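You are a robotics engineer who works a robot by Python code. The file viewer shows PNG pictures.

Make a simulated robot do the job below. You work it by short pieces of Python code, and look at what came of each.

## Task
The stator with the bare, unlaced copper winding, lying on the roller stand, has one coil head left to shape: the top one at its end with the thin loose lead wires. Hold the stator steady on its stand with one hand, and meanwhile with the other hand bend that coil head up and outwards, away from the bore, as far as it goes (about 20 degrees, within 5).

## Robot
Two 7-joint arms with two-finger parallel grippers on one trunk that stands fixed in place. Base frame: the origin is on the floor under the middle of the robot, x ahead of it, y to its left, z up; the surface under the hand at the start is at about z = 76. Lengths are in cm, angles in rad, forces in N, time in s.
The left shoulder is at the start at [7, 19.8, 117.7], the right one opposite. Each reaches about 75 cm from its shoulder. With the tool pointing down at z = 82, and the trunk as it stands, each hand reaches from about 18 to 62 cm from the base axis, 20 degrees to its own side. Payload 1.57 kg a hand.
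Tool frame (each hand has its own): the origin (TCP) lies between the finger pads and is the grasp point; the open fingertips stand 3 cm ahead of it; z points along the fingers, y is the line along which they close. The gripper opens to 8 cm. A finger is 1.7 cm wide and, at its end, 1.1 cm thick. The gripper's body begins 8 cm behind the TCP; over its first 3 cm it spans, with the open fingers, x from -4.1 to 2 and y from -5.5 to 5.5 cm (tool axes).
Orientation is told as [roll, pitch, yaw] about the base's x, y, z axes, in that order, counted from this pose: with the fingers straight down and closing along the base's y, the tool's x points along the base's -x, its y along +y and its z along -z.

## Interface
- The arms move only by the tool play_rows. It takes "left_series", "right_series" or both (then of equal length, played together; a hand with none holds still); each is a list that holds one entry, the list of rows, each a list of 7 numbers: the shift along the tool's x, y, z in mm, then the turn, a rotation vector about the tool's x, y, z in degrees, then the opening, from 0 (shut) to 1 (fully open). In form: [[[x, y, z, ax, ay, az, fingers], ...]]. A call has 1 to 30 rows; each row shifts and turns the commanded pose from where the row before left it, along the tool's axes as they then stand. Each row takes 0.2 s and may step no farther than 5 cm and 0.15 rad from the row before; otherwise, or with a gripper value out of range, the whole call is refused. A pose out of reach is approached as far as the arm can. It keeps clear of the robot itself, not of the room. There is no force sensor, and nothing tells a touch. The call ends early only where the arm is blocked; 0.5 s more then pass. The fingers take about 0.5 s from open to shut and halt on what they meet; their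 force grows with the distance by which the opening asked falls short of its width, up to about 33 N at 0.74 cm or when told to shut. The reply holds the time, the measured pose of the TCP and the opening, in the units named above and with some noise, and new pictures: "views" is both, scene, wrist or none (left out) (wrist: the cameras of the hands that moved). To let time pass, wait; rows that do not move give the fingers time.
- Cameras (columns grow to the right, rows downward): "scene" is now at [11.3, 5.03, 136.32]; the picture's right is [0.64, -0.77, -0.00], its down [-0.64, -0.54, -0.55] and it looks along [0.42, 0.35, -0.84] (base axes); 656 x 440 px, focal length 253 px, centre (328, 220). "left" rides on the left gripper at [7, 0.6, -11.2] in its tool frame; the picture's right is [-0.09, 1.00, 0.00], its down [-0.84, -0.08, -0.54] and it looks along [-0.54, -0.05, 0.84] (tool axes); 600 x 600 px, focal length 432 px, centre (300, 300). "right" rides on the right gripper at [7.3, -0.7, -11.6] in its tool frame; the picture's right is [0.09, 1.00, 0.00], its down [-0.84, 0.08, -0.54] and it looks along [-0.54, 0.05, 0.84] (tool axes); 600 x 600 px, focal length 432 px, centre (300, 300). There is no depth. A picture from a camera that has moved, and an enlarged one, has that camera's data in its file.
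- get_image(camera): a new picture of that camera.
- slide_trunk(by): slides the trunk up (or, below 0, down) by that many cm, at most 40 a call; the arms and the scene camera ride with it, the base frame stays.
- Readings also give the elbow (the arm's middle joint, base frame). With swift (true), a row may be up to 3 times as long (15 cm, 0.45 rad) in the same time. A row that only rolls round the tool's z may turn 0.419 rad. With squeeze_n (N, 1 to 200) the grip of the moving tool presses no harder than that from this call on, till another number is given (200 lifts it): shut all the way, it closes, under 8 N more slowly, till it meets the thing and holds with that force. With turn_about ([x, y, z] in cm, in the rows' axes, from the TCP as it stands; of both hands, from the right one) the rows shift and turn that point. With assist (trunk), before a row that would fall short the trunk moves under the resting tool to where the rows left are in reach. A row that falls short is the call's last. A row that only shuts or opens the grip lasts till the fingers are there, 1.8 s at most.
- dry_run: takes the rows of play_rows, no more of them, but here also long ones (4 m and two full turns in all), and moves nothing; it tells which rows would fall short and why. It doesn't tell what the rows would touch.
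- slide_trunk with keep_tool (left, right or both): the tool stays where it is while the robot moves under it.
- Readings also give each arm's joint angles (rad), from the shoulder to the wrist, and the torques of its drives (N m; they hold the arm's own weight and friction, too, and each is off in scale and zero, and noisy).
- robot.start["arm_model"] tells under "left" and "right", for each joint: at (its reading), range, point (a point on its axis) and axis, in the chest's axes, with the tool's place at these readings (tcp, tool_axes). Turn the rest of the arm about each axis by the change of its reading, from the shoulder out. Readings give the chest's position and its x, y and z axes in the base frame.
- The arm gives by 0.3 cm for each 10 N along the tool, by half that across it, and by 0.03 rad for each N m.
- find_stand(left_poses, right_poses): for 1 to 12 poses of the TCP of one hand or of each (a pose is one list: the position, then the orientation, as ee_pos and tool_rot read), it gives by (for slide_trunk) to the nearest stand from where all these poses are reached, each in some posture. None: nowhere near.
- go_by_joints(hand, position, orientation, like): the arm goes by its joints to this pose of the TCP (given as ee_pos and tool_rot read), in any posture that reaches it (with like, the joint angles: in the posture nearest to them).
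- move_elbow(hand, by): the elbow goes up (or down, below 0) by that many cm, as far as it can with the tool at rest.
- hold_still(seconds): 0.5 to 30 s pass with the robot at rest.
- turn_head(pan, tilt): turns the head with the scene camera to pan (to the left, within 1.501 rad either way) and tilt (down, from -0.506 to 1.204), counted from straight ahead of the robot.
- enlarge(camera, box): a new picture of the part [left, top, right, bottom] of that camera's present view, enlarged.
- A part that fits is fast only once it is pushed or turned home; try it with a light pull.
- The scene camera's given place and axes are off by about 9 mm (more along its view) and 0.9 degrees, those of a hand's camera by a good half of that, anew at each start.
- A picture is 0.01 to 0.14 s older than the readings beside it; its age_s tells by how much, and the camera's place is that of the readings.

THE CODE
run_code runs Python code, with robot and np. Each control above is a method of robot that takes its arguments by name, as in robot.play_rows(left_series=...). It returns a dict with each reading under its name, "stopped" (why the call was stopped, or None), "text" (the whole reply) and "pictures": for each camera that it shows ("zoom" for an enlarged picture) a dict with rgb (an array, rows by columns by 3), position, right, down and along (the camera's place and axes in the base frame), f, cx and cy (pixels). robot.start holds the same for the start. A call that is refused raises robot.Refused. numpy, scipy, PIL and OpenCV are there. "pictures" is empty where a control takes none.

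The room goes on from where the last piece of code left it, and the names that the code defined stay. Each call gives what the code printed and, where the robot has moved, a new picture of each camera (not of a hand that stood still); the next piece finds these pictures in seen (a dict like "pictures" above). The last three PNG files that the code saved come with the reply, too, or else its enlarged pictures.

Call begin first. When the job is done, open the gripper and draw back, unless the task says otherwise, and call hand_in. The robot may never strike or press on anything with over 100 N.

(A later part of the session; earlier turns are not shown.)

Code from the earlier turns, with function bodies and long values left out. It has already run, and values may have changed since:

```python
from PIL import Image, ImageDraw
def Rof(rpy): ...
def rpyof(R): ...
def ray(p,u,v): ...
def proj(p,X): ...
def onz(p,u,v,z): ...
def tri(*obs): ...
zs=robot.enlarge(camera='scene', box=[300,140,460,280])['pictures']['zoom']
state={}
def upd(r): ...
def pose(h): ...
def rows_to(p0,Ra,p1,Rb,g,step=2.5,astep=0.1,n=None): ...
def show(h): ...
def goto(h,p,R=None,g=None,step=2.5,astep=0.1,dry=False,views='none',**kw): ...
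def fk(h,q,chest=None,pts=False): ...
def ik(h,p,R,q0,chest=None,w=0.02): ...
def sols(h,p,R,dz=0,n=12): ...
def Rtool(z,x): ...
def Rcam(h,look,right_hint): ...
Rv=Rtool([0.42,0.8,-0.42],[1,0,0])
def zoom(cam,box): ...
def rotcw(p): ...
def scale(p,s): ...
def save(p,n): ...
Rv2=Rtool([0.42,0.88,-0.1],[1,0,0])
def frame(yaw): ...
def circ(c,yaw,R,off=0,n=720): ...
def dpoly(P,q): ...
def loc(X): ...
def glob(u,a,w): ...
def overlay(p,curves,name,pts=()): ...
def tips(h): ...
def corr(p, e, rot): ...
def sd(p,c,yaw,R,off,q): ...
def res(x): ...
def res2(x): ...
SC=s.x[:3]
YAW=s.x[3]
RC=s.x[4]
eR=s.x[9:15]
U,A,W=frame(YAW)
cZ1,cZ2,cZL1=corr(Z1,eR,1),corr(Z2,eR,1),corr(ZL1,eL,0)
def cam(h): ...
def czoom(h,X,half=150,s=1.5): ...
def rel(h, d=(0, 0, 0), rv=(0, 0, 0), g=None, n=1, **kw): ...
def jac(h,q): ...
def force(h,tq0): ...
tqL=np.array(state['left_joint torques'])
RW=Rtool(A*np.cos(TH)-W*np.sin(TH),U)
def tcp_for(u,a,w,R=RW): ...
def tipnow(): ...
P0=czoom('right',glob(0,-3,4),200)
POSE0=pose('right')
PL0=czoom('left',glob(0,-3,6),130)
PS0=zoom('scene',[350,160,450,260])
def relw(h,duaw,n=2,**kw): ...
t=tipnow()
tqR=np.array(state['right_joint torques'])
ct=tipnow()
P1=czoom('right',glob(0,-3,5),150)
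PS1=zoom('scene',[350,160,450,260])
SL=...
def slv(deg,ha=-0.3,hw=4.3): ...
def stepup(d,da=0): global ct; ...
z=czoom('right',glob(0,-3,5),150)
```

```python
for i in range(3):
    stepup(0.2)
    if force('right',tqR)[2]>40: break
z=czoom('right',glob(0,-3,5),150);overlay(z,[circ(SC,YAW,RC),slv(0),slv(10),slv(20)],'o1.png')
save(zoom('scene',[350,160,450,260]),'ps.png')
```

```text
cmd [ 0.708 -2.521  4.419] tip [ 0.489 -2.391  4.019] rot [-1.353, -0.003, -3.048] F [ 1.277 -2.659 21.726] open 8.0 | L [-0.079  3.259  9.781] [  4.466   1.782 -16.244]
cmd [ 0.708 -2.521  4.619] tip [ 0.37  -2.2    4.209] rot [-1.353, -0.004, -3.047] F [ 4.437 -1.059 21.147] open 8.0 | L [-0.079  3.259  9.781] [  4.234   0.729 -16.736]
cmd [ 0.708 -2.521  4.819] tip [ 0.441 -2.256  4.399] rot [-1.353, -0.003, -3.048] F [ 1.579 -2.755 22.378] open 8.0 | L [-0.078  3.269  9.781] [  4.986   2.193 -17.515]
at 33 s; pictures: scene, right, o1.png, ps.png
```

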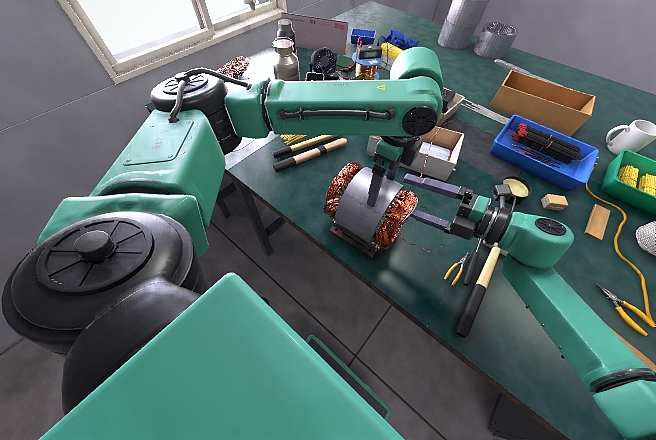

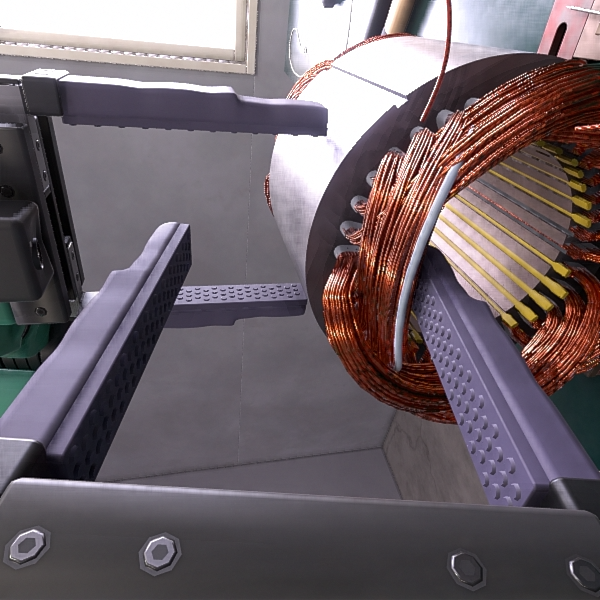

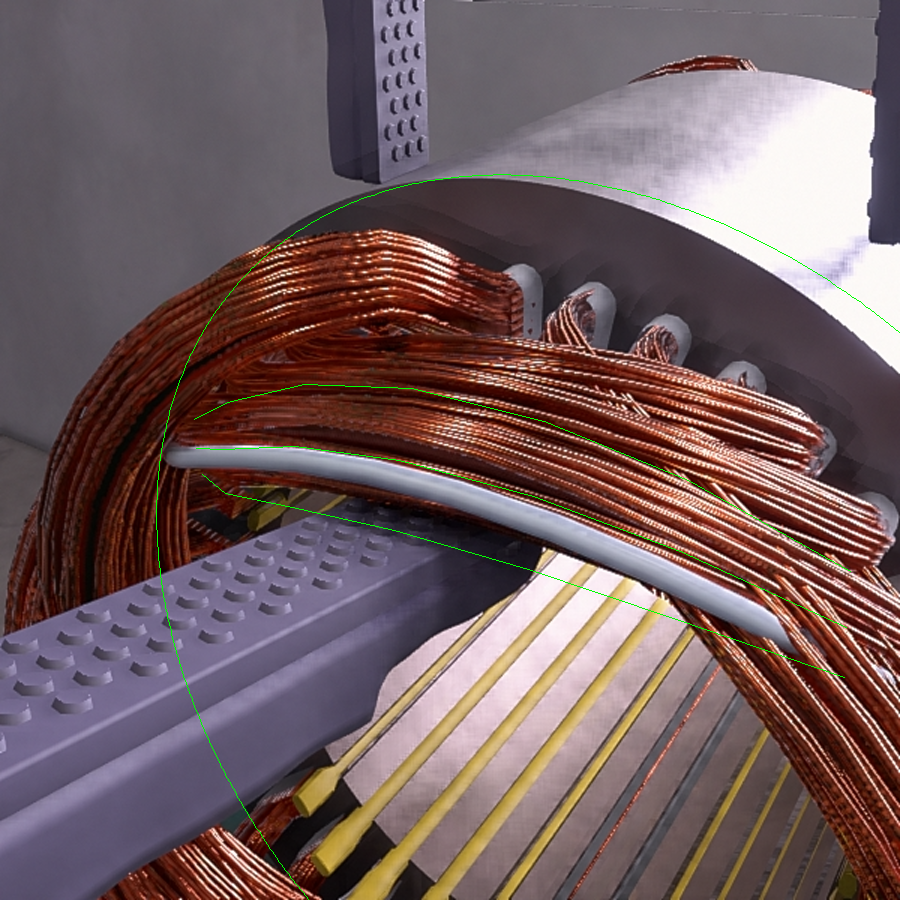

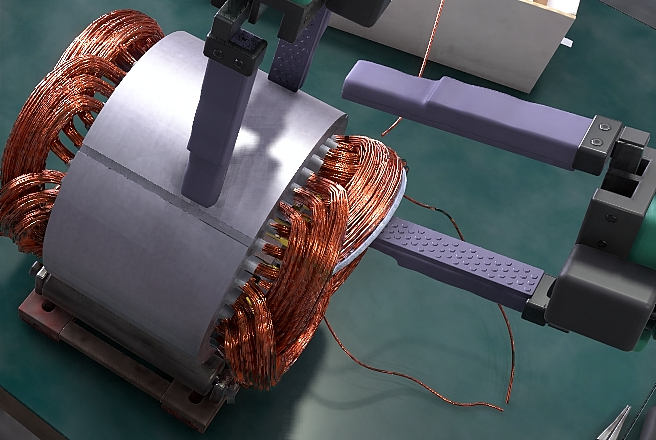

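```python
for i in range(5):
    stepup(0.2,0.06)
    if force('right',tqR)[2]>31: break
z=czoom('right',glob(0,-3,5),150);overlay(z,[circ(SC,YAW,RC),slv(0),slv(10),slv(20)],'o1.png')
save(zoom('scene',[350,160,450,260]),'ps.png')
```

```text
cmd [ 0.708 -2.461  5.019] tip [ 0.537 -2.281  4.535] rot [-1.356, -0.002, -3.05] F [-0.152 -3.136 22.438] open 8.0 | L [-0.108  3.272  9.561] [  3.924   2.303 -16.78 ]
cmd [ 0.708 -2.401  5.219] tip [ 0.51  -2.419  4.901] rot [-1.354, -0.002, -3.048] F [ 0.052 -1.126 23.017] open 8.0 | L [-0.108  3.272  9.561] [  4.133   2.    -16.68 ]
cmd [ 0.708 -2.341  5.419] tip [ 0.579 -2.124  4.951] rot [-1.354, -0.002, -3.048] F [ 0.204 -1.753 22.359] open 8.0 | L [-0.108  3.272  9.561] [  5.667   1.011 -17.05 ]
cmd [ 0.708 -2.281  5.619] tip [ 0.607 -2.071  5.075] rot [-1.351, -0.003, -3.046] F [-0.828 -2.813 25.776] open 8.0 | L [-0.108  3.272  9.561] [  5.374   1.549 -17.502]
cmd [ 0.708 -2.221  5.819] tip [ 0.616 -2.07   5.081] rot [-1.349, -0.002, -3.048] F [-1.733 -1.402 31.688] open 8.0 | L [-0.098  3.271  9.561] [  5.633   1.155 -17.317]
at 37 s; pictures: scene, right, o1.png, ps.png
```

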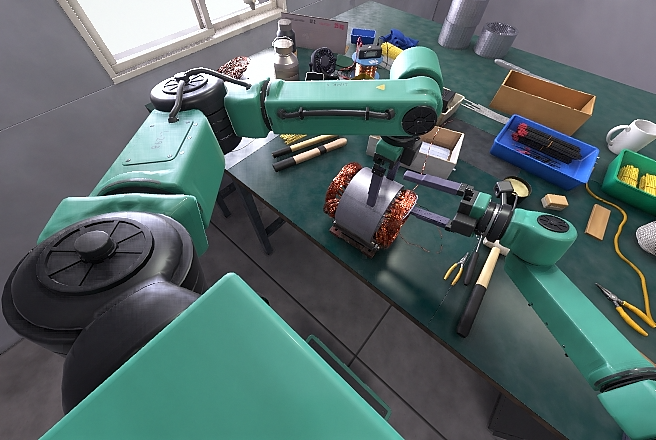

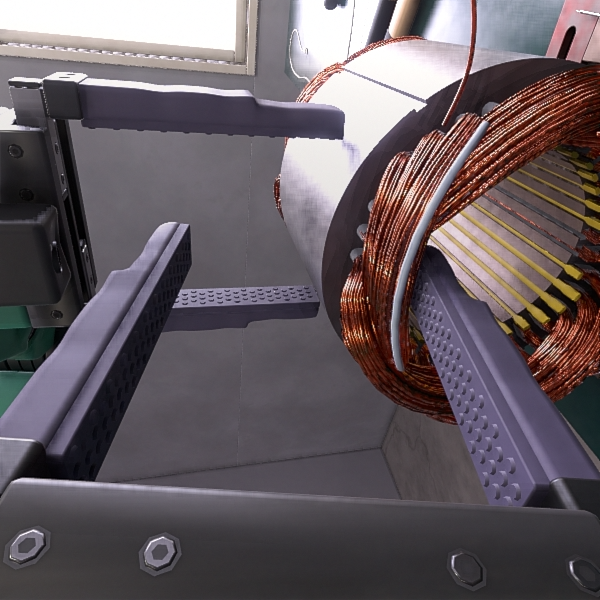

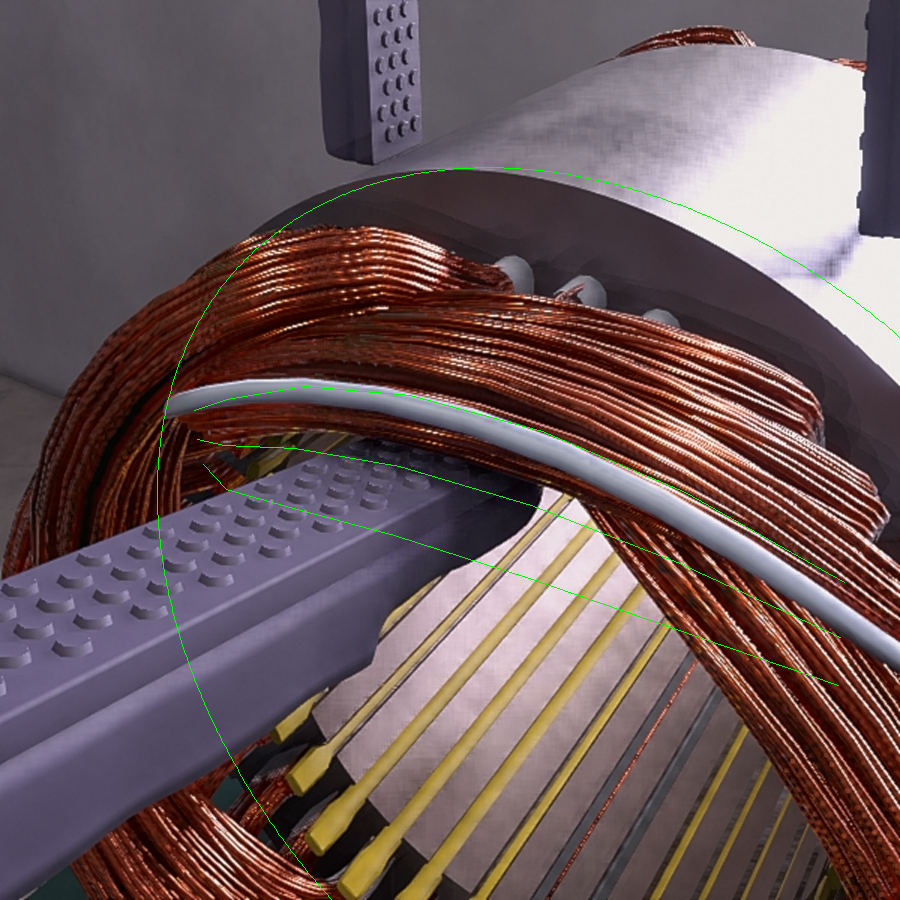

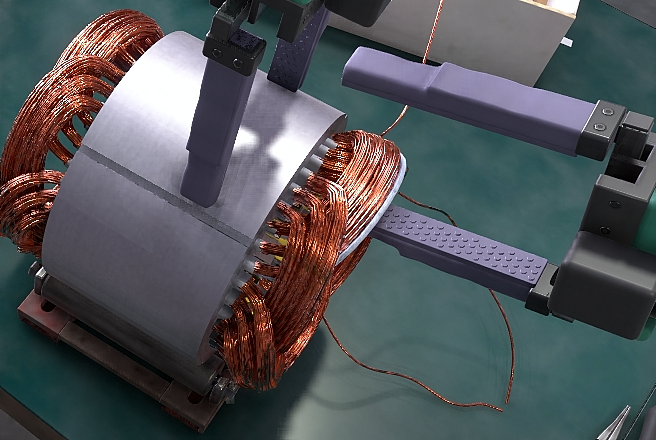

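```python
robot.hold_still(seconds=0.7)
relw('right',(0,-0.1,-0.9),n=4);print(tipnow(),force('right',tqR))
relw('right',(0,-0.2,-0.9),n=3);print(tipnow(),force('right',tqR))
z=czoom('right',glob(0,-3,5),150);overlay(z,[circ(SC,YAW,RC),slv(0),slv(10),slv(20)],'o1.png')
goto('right',POSE0[0],POSE0[1],step=1.0)
P0b=czoom('right',glob(0,-3,4),200);save(P0b,'p0b.png')
save(zoom('scene',[350,160,450,260]),'ps.png')
```

```text
[ 0.618 -2.078  5.074] [-0.173  1.869 11.024]
[ 0.517 -2.373  4.063] [ 0.331 -0.041 -0.171]
right [48.42, 6.29, 93.8] [-1.36, -0.006, -3.049] open 7.99 elbow [26.16, -28.82, 104.39] 
  q [0.937, 0.478, -1.401, 1.079, -0.459, 0.993, -0.307] 
  tq [16.97, 0.14, 6.28, 3.41, 1.08, 0.16, 0.14]
at 42 s; pictures: scene, right, o1.png, p0b.png, ps.png
```

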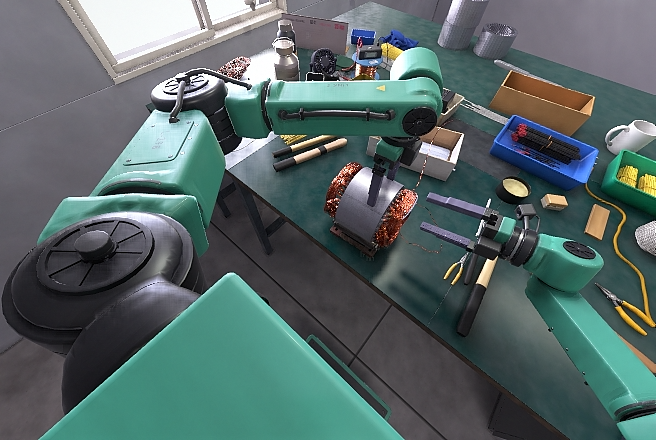

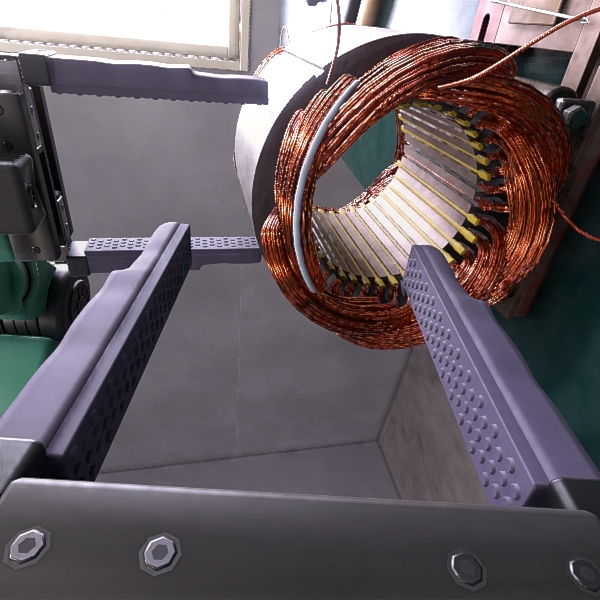

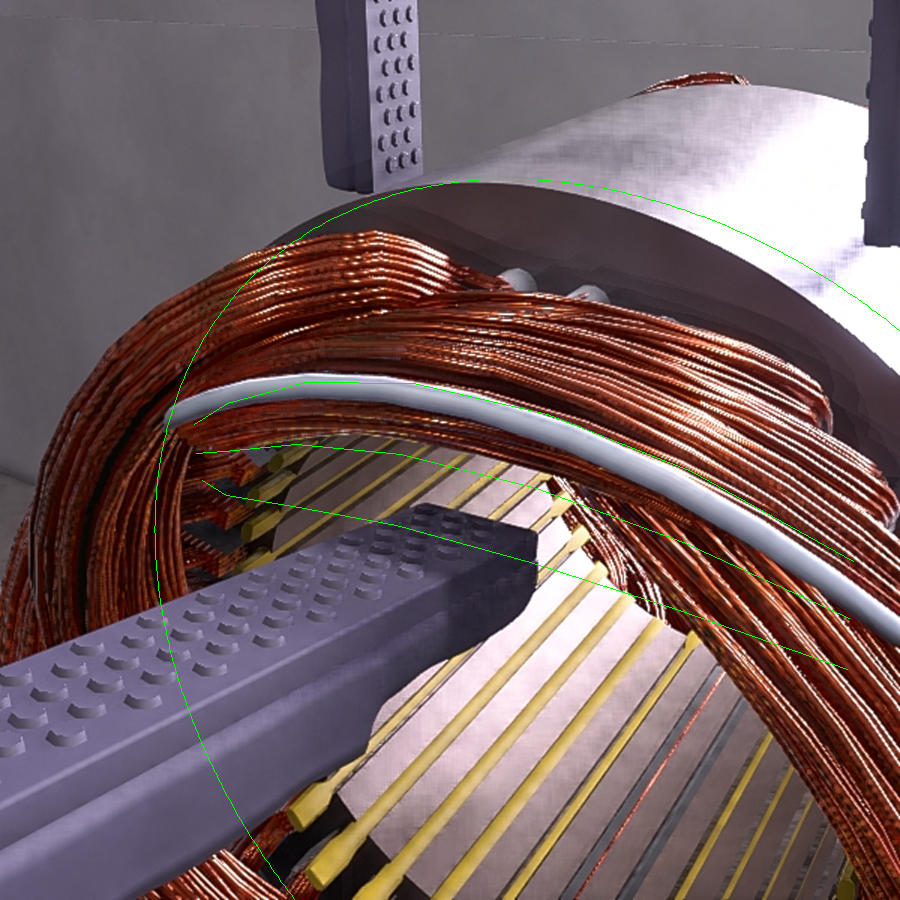

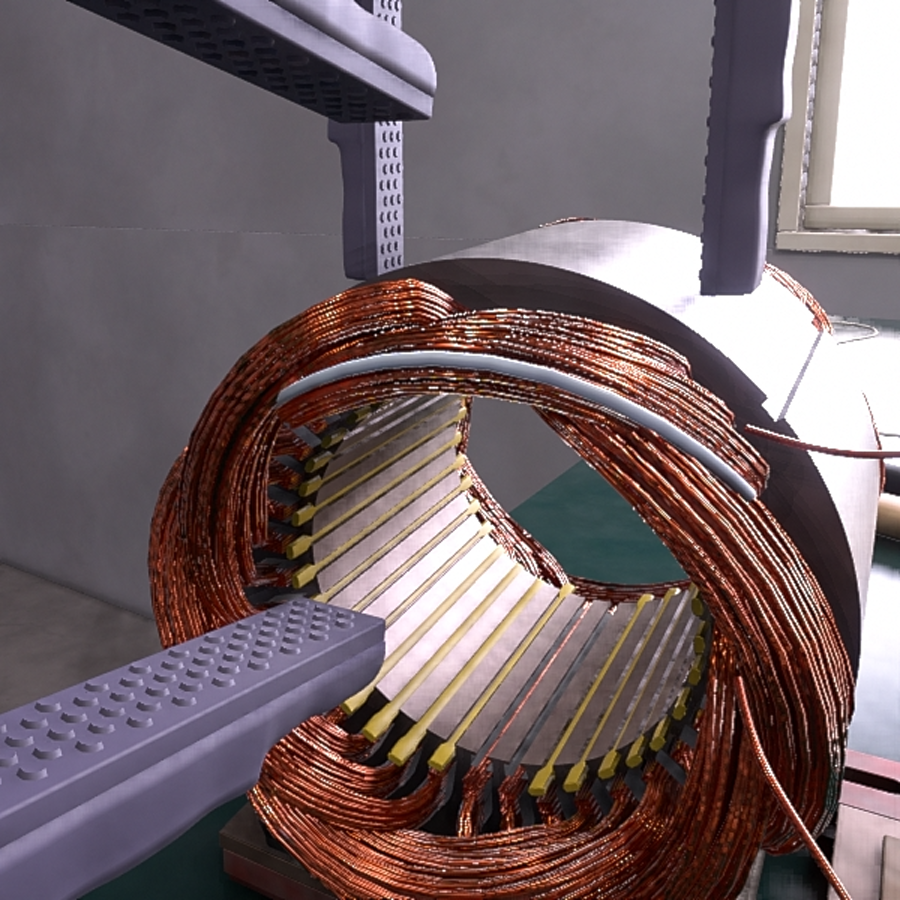

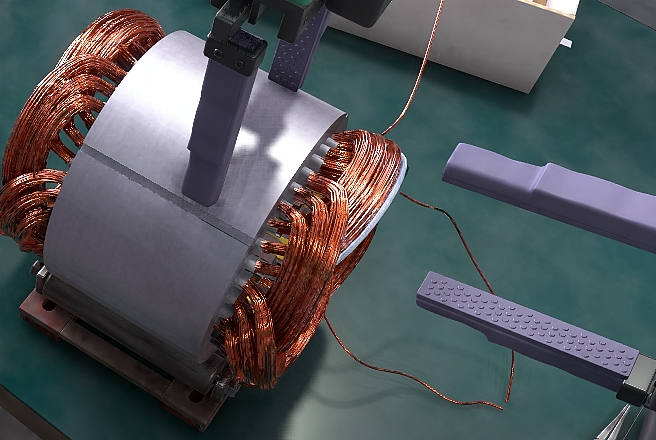

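```python
goto('right',[47,-1,93],Rv2,step=1.5,astep=0.07)
goto('right',[47,-1,89.6],Rv2,step=1.5)
Z2b=czoom('right',[48,14,86],150);save(Z2b,'z2b.png')
goto('right',[46,-5,97],Rv)
Z1b=scale(rotcw(corr(zoom('right',[160,120,400,360]),eR,0)),1.5);save(Z1b,'z1b.png')
```

```text
right [47.0, -0.9, 93.09] [-1.472, 0.057, 2.7] open 7.99 elbow [14.95, -36.2, 100.65] 
  q [0.349, 0.812, -1.005, 1.71, -0.312, 0.384, -0.628] 
  tq [10.32, 2.06, 5.97, 5.76, -0.06, 0.21, 0.12]
right [46.87, -1.03, 89.38] [-1.469, 0.043, 2.701] open 7.99 elbow [14.64, -34.63, 99.2] 
  q [0.304, 0.74, -0.995, 1.592, -0.297, 0.454, -0.705] 
  tq [11.58, 2.16, 5.4, 5.5, 0.01, 0.33, 0.13]
right [46.12, -4.93, 97.0] [-1.121, 0.201, 2.75] open 7.99 elbow [17.8, -41.82, 112.03] 
  q [1.052, 1.182, -1.562, 1.93, -0.724, 0.257, 0.028] 
  tq [11.04, 2.08, 7.06, 3.36, 0.81, -0.18, 0.06]
at 47 s; pictures: scene, right, z2b.png, z1b.png
```

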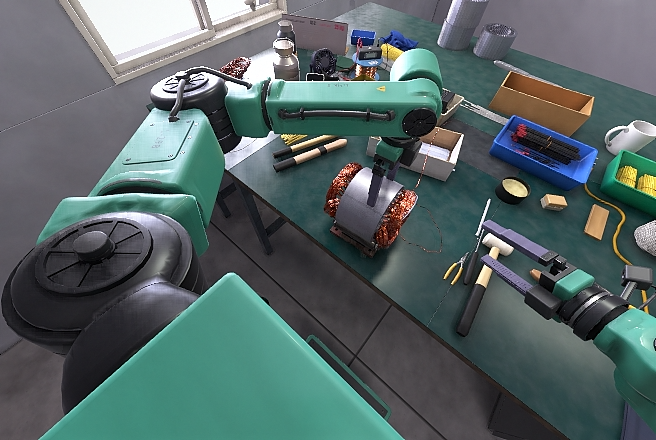

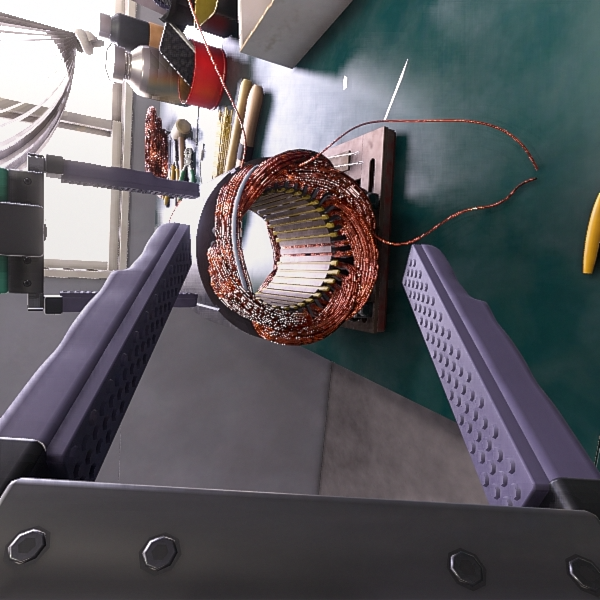

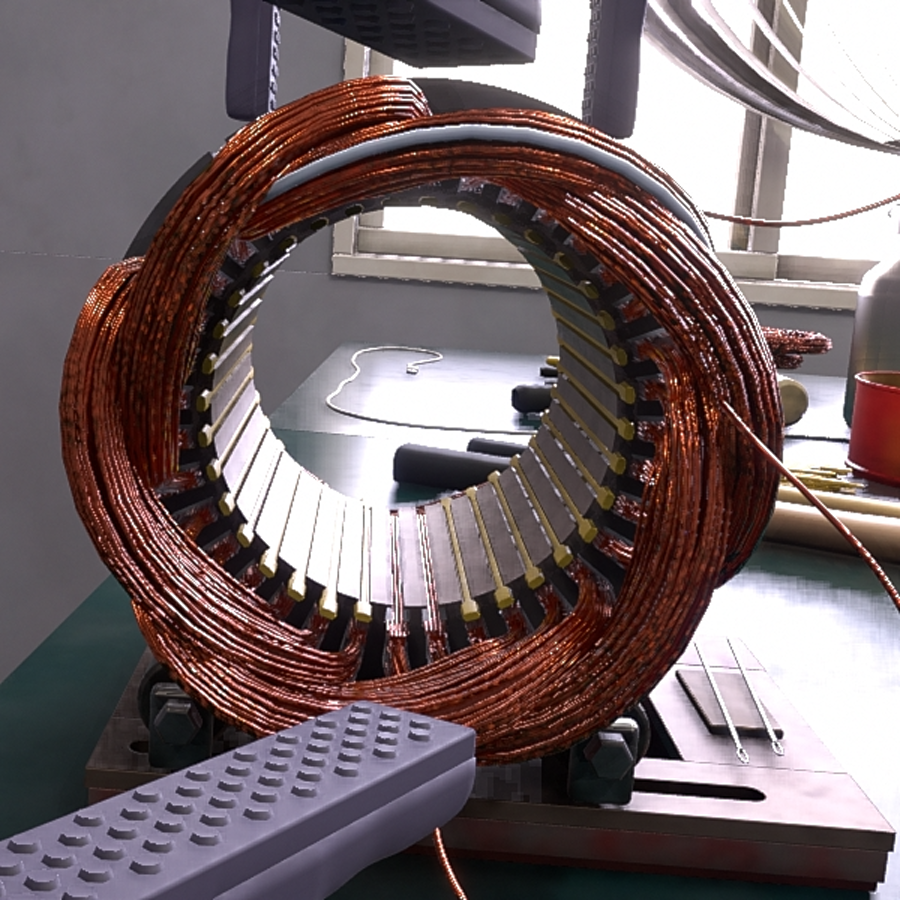

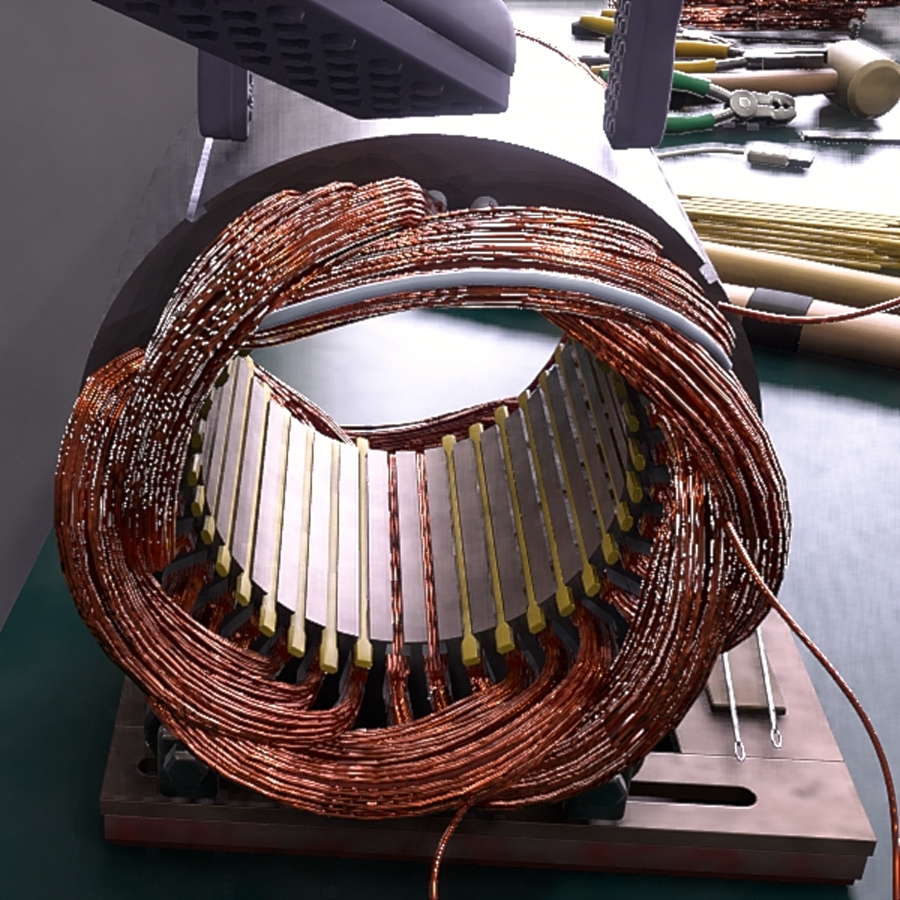

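```python
s2=[(275,189),(320,166),(400,141),(470,132),(550,141),(620,166),(690,218)]
s1=np.array([(260,323),(320,302),(400,285),(480,277),(560,281),(620,296),(680,322),(728,365)],float)
N=[]
for q in s2:
    o,d=ray(Z2b,*q);X=o+np.linspace(18,35,800)[:,None]*d
    e1=[dpoly(s1,x) for x in proj(Z1b,X)];N.append(loc(X[np.argmin(e1)]));print(q,N[-1],round(min(e1),1))
print('ref wedge before',loc(tri((cZ1,486,657),(cZ2,472,617))[0]),'after',loc(tri((Z1b,471,655),(Z2b,471,613))[0]))
b=np.array([-4.73,4.88]);a_=N[3][1:]
for h in([0,4.3],[-0.5,4.3],[0,3.5],[0,5]):
    v0=b-h;v1=a_-h
    print(h,np.degrees(np.arctan2(v1[1],-v1[0])-np.arctan2(v0[1],-v0[0])),np.linalg.norm(v0),np.linalg.norm(v1))
```

```text
(275, 189) [-3.488 -3.914  5.081] 0.2
(320, 166) [-2.604 -4.21   5.585] 0.2
(400, 141) [-1.065 -4.528  6.152] 0.2
(470, 132) [ 0.274 -4.656  6.397] 0.0
(550, 141) [ 1.863 -4.491  6.323] 0.0
(620, 166) [ 3.289 -4.395  5.925] 0.2
(690, 218) [ 4.835 -4.121  4.995] 0.0
ref wedge before [ 1.708 -0.486 -4.684] after [ 1.549 -1.074 -4.469]
[0, 4.3] 17.25622289587293 4.765427577877982 5.106440797700536
[-0.5, 4.3] 18.96768842912081 4.269578433522448 4.655079992330949
[0, 3.5] 15.626138497255521 4.9272000162364025 5.4837075861181726
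[0, 5] 18.155677017739862 4.731521953874885 4.8610534104754155
at 47 s; pictures: none, as the robot has not moved
```

```python
PSa=zoom('scene',[370,180,430,240]);PLa=czoom('left',glob(0,-3,6),130)
goto('right',tcp_for(0.3,-8,4.3),RW,step=1.5,astep=0.07)
t=tipnow();relw('right',(0,-3.2-t[1],0),n=6)
relw('right',(0,0,4.9-tipnow()[2]),n=2)
tqR=np.array(state['right_joint torques']);ct=tipnow();print(ct)
for i in range(8):
    stepup(0.2 )
    if force('right',tqR)[2]>25: break
z=czoom('right',glob(0,-3,5),150);overlay(z,[circ(SC,YAW,RC),slv(0),slv(10),slv(20)],'o1.png')
PSb=zoom('scene',[370,180,430,240]);PLb=czoom('left',glob(0,-3,6),130)
Image.fromarray(np.hstack([PSa['rgb'],PSb['rgb']])).save('cmp_s.png')
Image.fromarray(np.vstack([PLa['rgb'][250:650],PLb['rgb'][250:650]])).save('cmp_l.png')
```

```text
right [48.26, 6.05, 95.45] [-1.362, -0.004, -3.048] open 7.99 elbow [26.59, -30.05, 105.45] 
  q [0.995, 0.524, -1.468, 1.145, -0.387, 0.962, -0.307] 
  tq [15.66, 0.56, 6.86, 2.83, 1.08, 0.13, 0.12]
[ 0.306 -3.219  4.875]
cmd [ 0.306 -3.219  5.075] tip [ 0.295 -3.238  4.985] rot [-1.366, -0.002, -3.047] F [-1.226 -2.51   0.656] open 7.99 | L [-0.159  3.266  9.571] [  3.591   0.965 -16.993]
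cmd [ 0.306 -3.219  5.275] tip [ 0.339 -3.021  5.265] rot [-1.366, -0.002, -3.049] F [ 0.662  0.507 -0.692] open 7.99 | L [-0.159  3.266  9.571] [  2.396   1.072 -16.132]
cmd [ 0.306 -3.219  5.475] tip [ 0.347 -3.031  5.287] rot [-1.362, -0.005, -3.049] F [-0.228 -2.571  7.537] open 7.99 | L [-0.159  3.266  9.571] [  2.238   2.213 -15.277]
cmd [ 0.306 -3.219  5.675] tip [ 0.236 -3.229  5.285] rot [-1.356, -0.005, -3.047] F [-1.634 -4.514 17.18 ] open 8.0 | L [-0.129  3.264  9.571] [  4.679   1.58  -17.551]
cmd [ 0.306 -3.219  5.875] tip [ 0.249 -3.222  5.299] rot [-1.353, -0.002, -3.046] F [-1.93  -4.587 25.944] open 8.0 | L [-0.098  3.271  9.571] [  4.644   1.372 -17.705]
at 56 s; pictures: scene, right, o1.png, cmp_s.png, cmp_l.png
```

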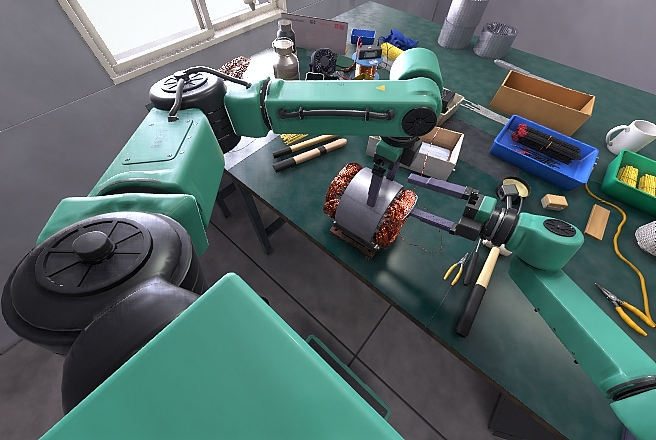

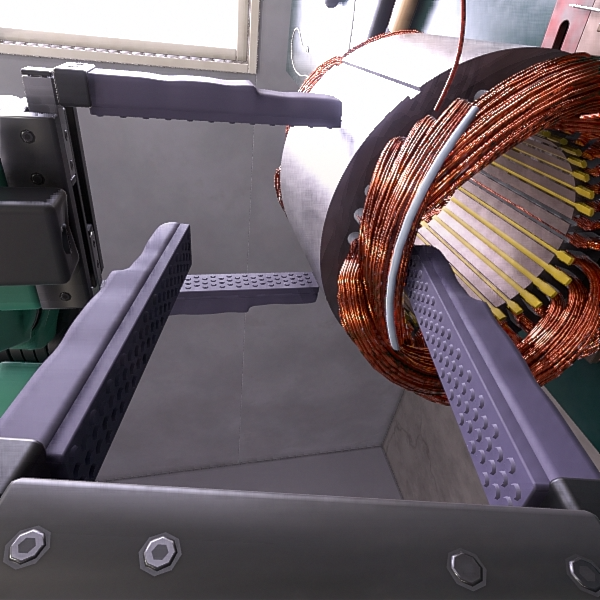

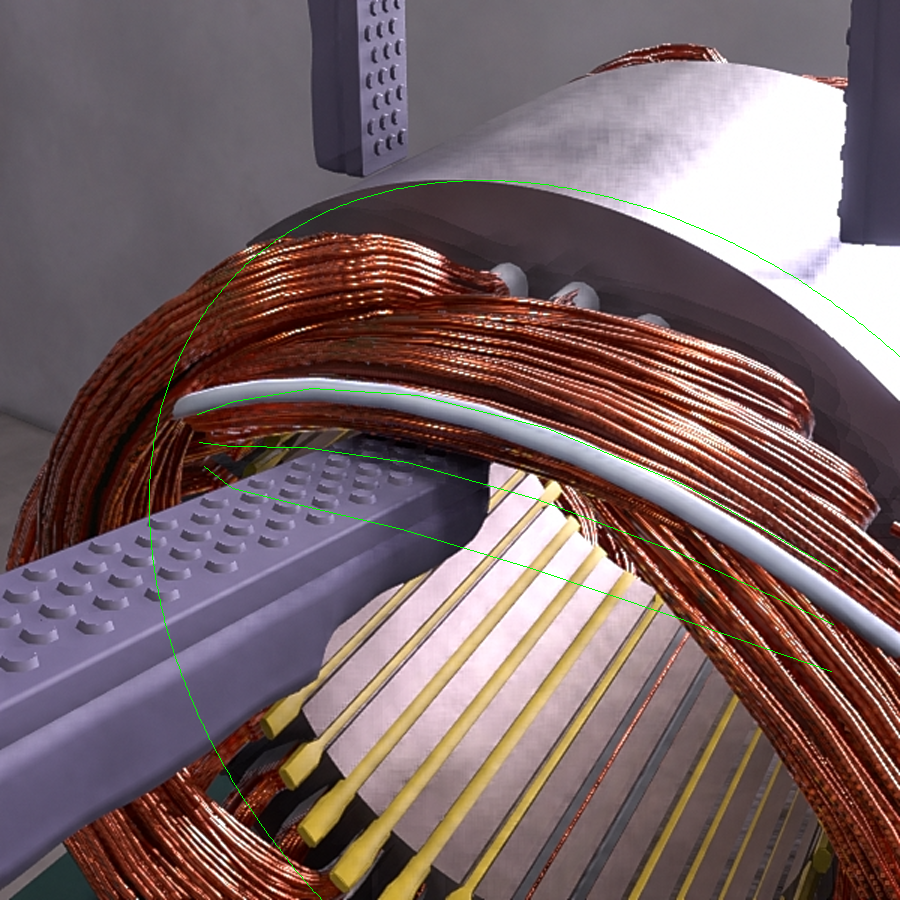

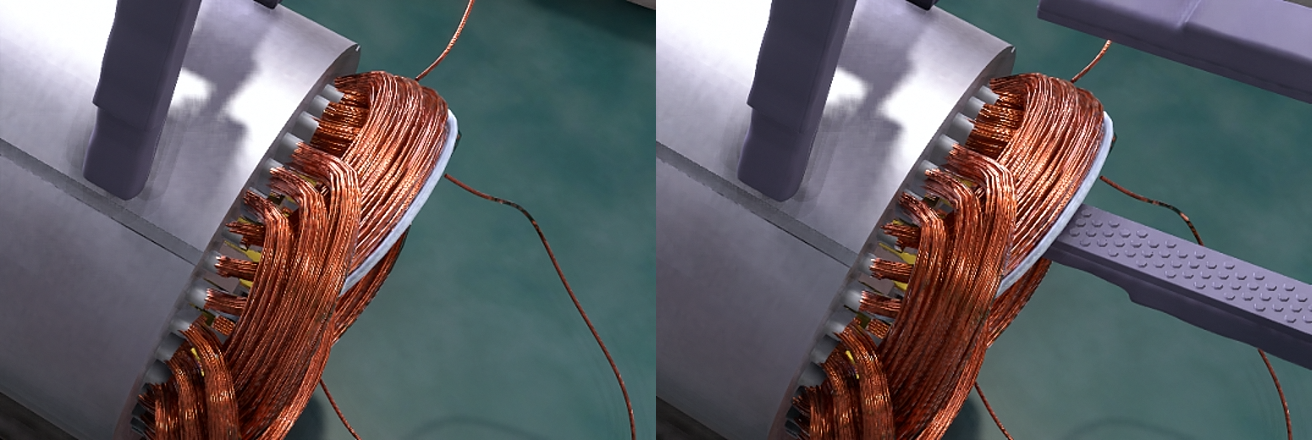

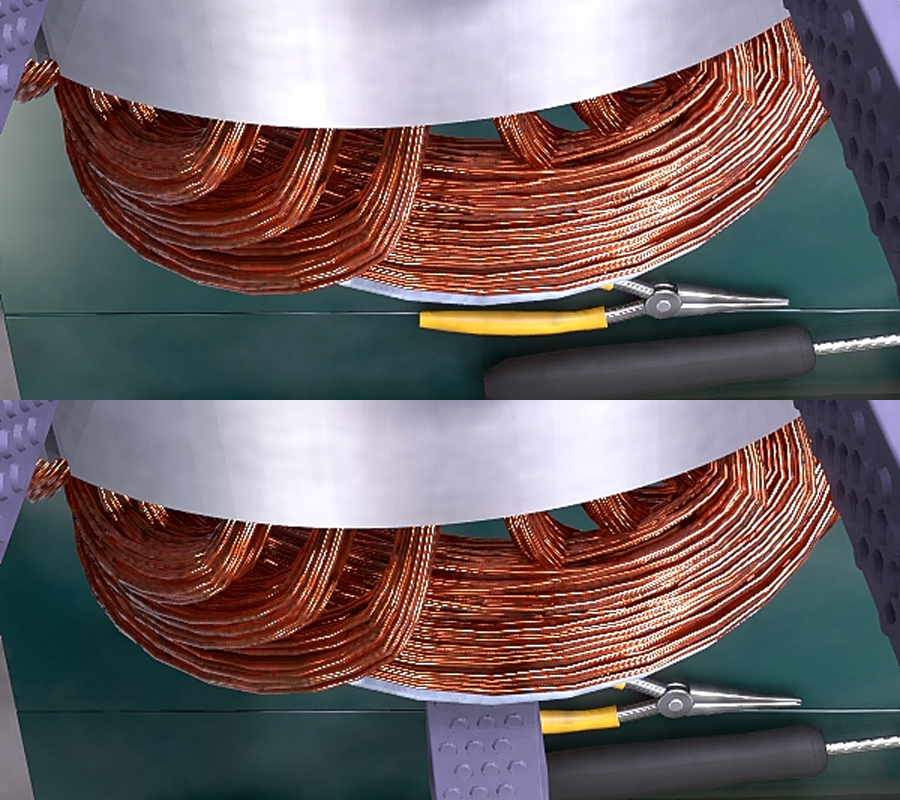

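```python
relw('right',(0,0,-1.6),n=6);print(tipnow(),force('right',tqR))
relw('right',(0,-7,0),n=7)
goto('right',[46,-5,97],Rv,step=1.5,astep=0.07)
rel('left',(0,0,-0.5),n=3)
rel('left',(0,0,-0.6),g=1.0,n=3)
rel('left',(0,0,-2),n=3)
rel('left',(0,0,-8),n=5)
p,R=pose('left');goto('left',p+[-1,8,0],R)
upd(robot.hold_still(seconds=3))
Zf=scale(rotcw(corr(zoom('right',[160,120,400,360]),eR,0)),1.5);save(Zf,'zf.png')
PSf=zoom('scene',[300,140,460,280])
Image.fromarray(np.hstack([zs['rgb'],PSf['rgb']])).save('cmp_s.png')
show('left');show('right')
```

```text
[ 0.243 -3.069  4.357] [-0.528 -0.045 -1.864]
right [46.06, -4.88, 97.22] [-1.124, 0.198, 2.755] open 7.99 elbow [17.46, -42.01, 111.69] 
  q [1.056, 1.183, -1.555, 1.936, -0.733, 0.265, 0.045] 
  tq [10.87, 2.35, 7.14, 3.81, 0.82, -0.29, 0.09]
left [45.97, 27.39, 106.48] [0.003, -0.003, -1.465] open 8.03 elbow [20.95, 40.97, 118.57] 
  q [1.555, 1.1, -1.241, 1.887, 1.662, -1.869, -0.665] 
  tq [11.06, -1.0, 5.62, -0.38, -0.93, -0.04, 0.07]
left [45.97, 27.36, 106.49] [0.003, -0.001, -1.465] open 8.03 elbow [20.95, 40.97, 118.57] 
  q [1.555, 1.098, -1.241, 1.888, 1.662, -1.871, -0.663] 
  tq [10.55, -0.56, 5.89, -0.37, -0.83, 0.01, 0.01]
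right [46.16, -4.7, 97.04] [-1.124, 0.196, 2.755] open 7.99 elbow [17.3, -41.65, 111.85] 
  q [1.033, 1.182, -1.546, 1.936, -0.724, 0.258, 0.023] 
  tq [11.22, 1.8, 7.37, 3.37, 0.75, -0.28, 0.21]
at 70 s; pictures: scene, right, left, zf.png, cmp_s.png
```

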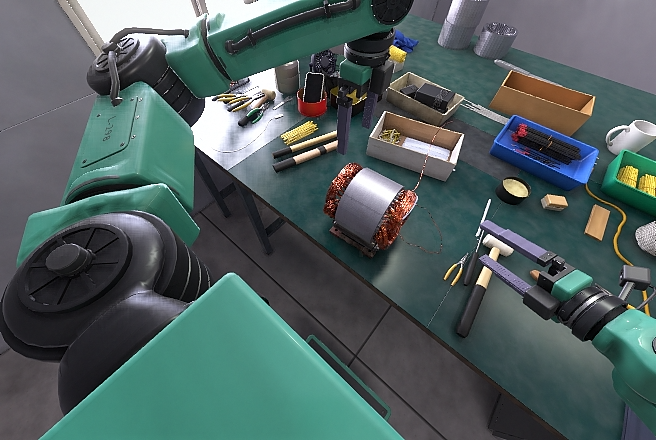

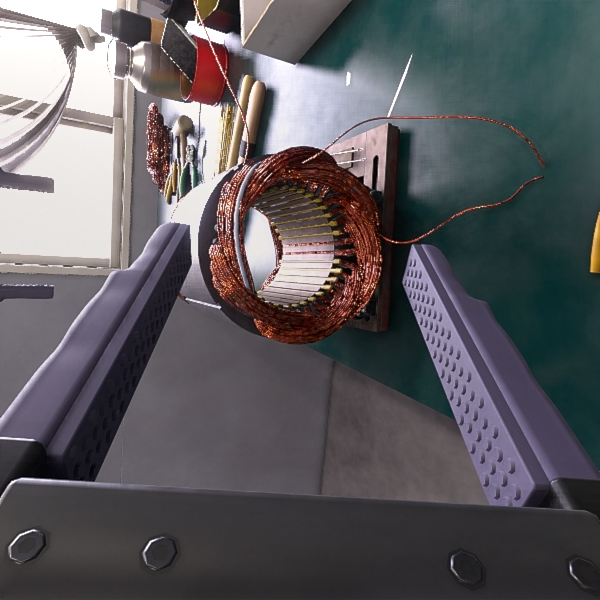

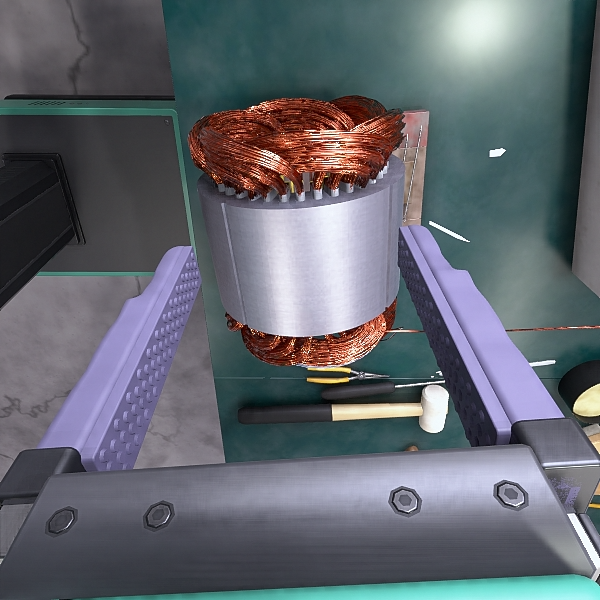

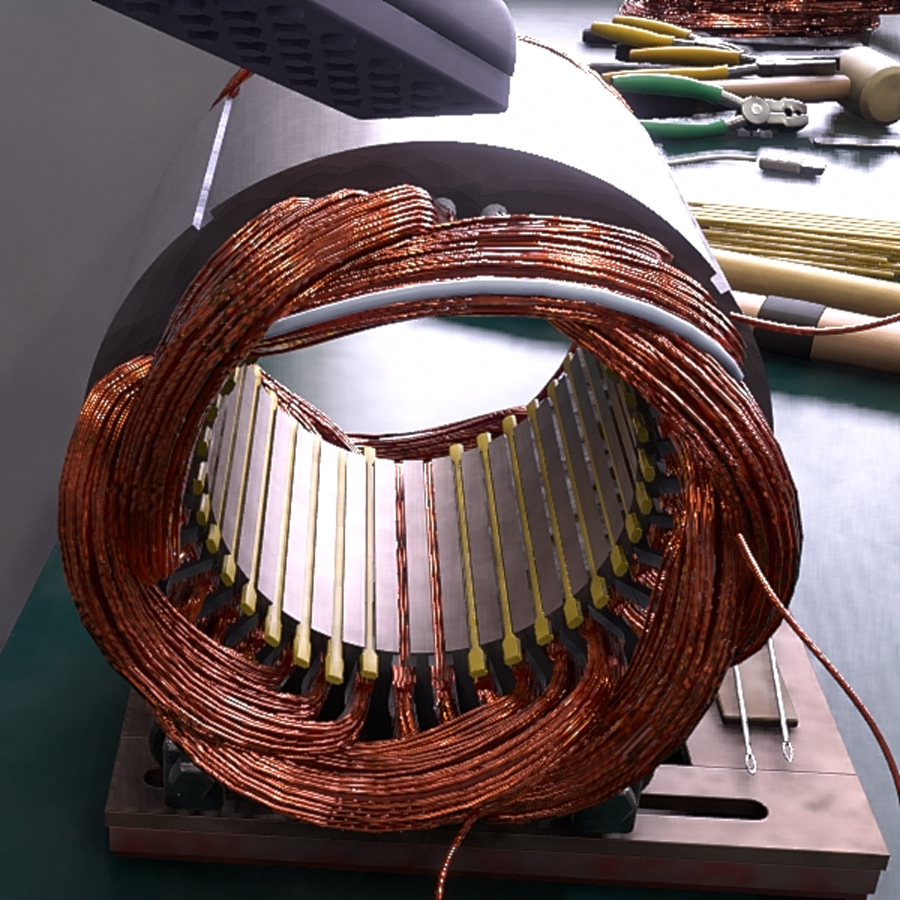

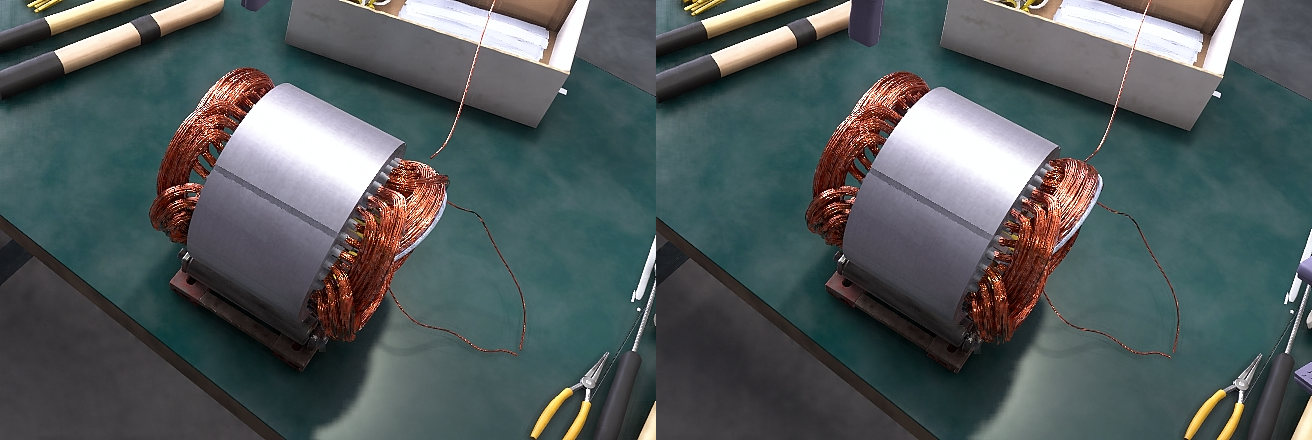

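Request:
hand_in()

```text
Handed in.
```

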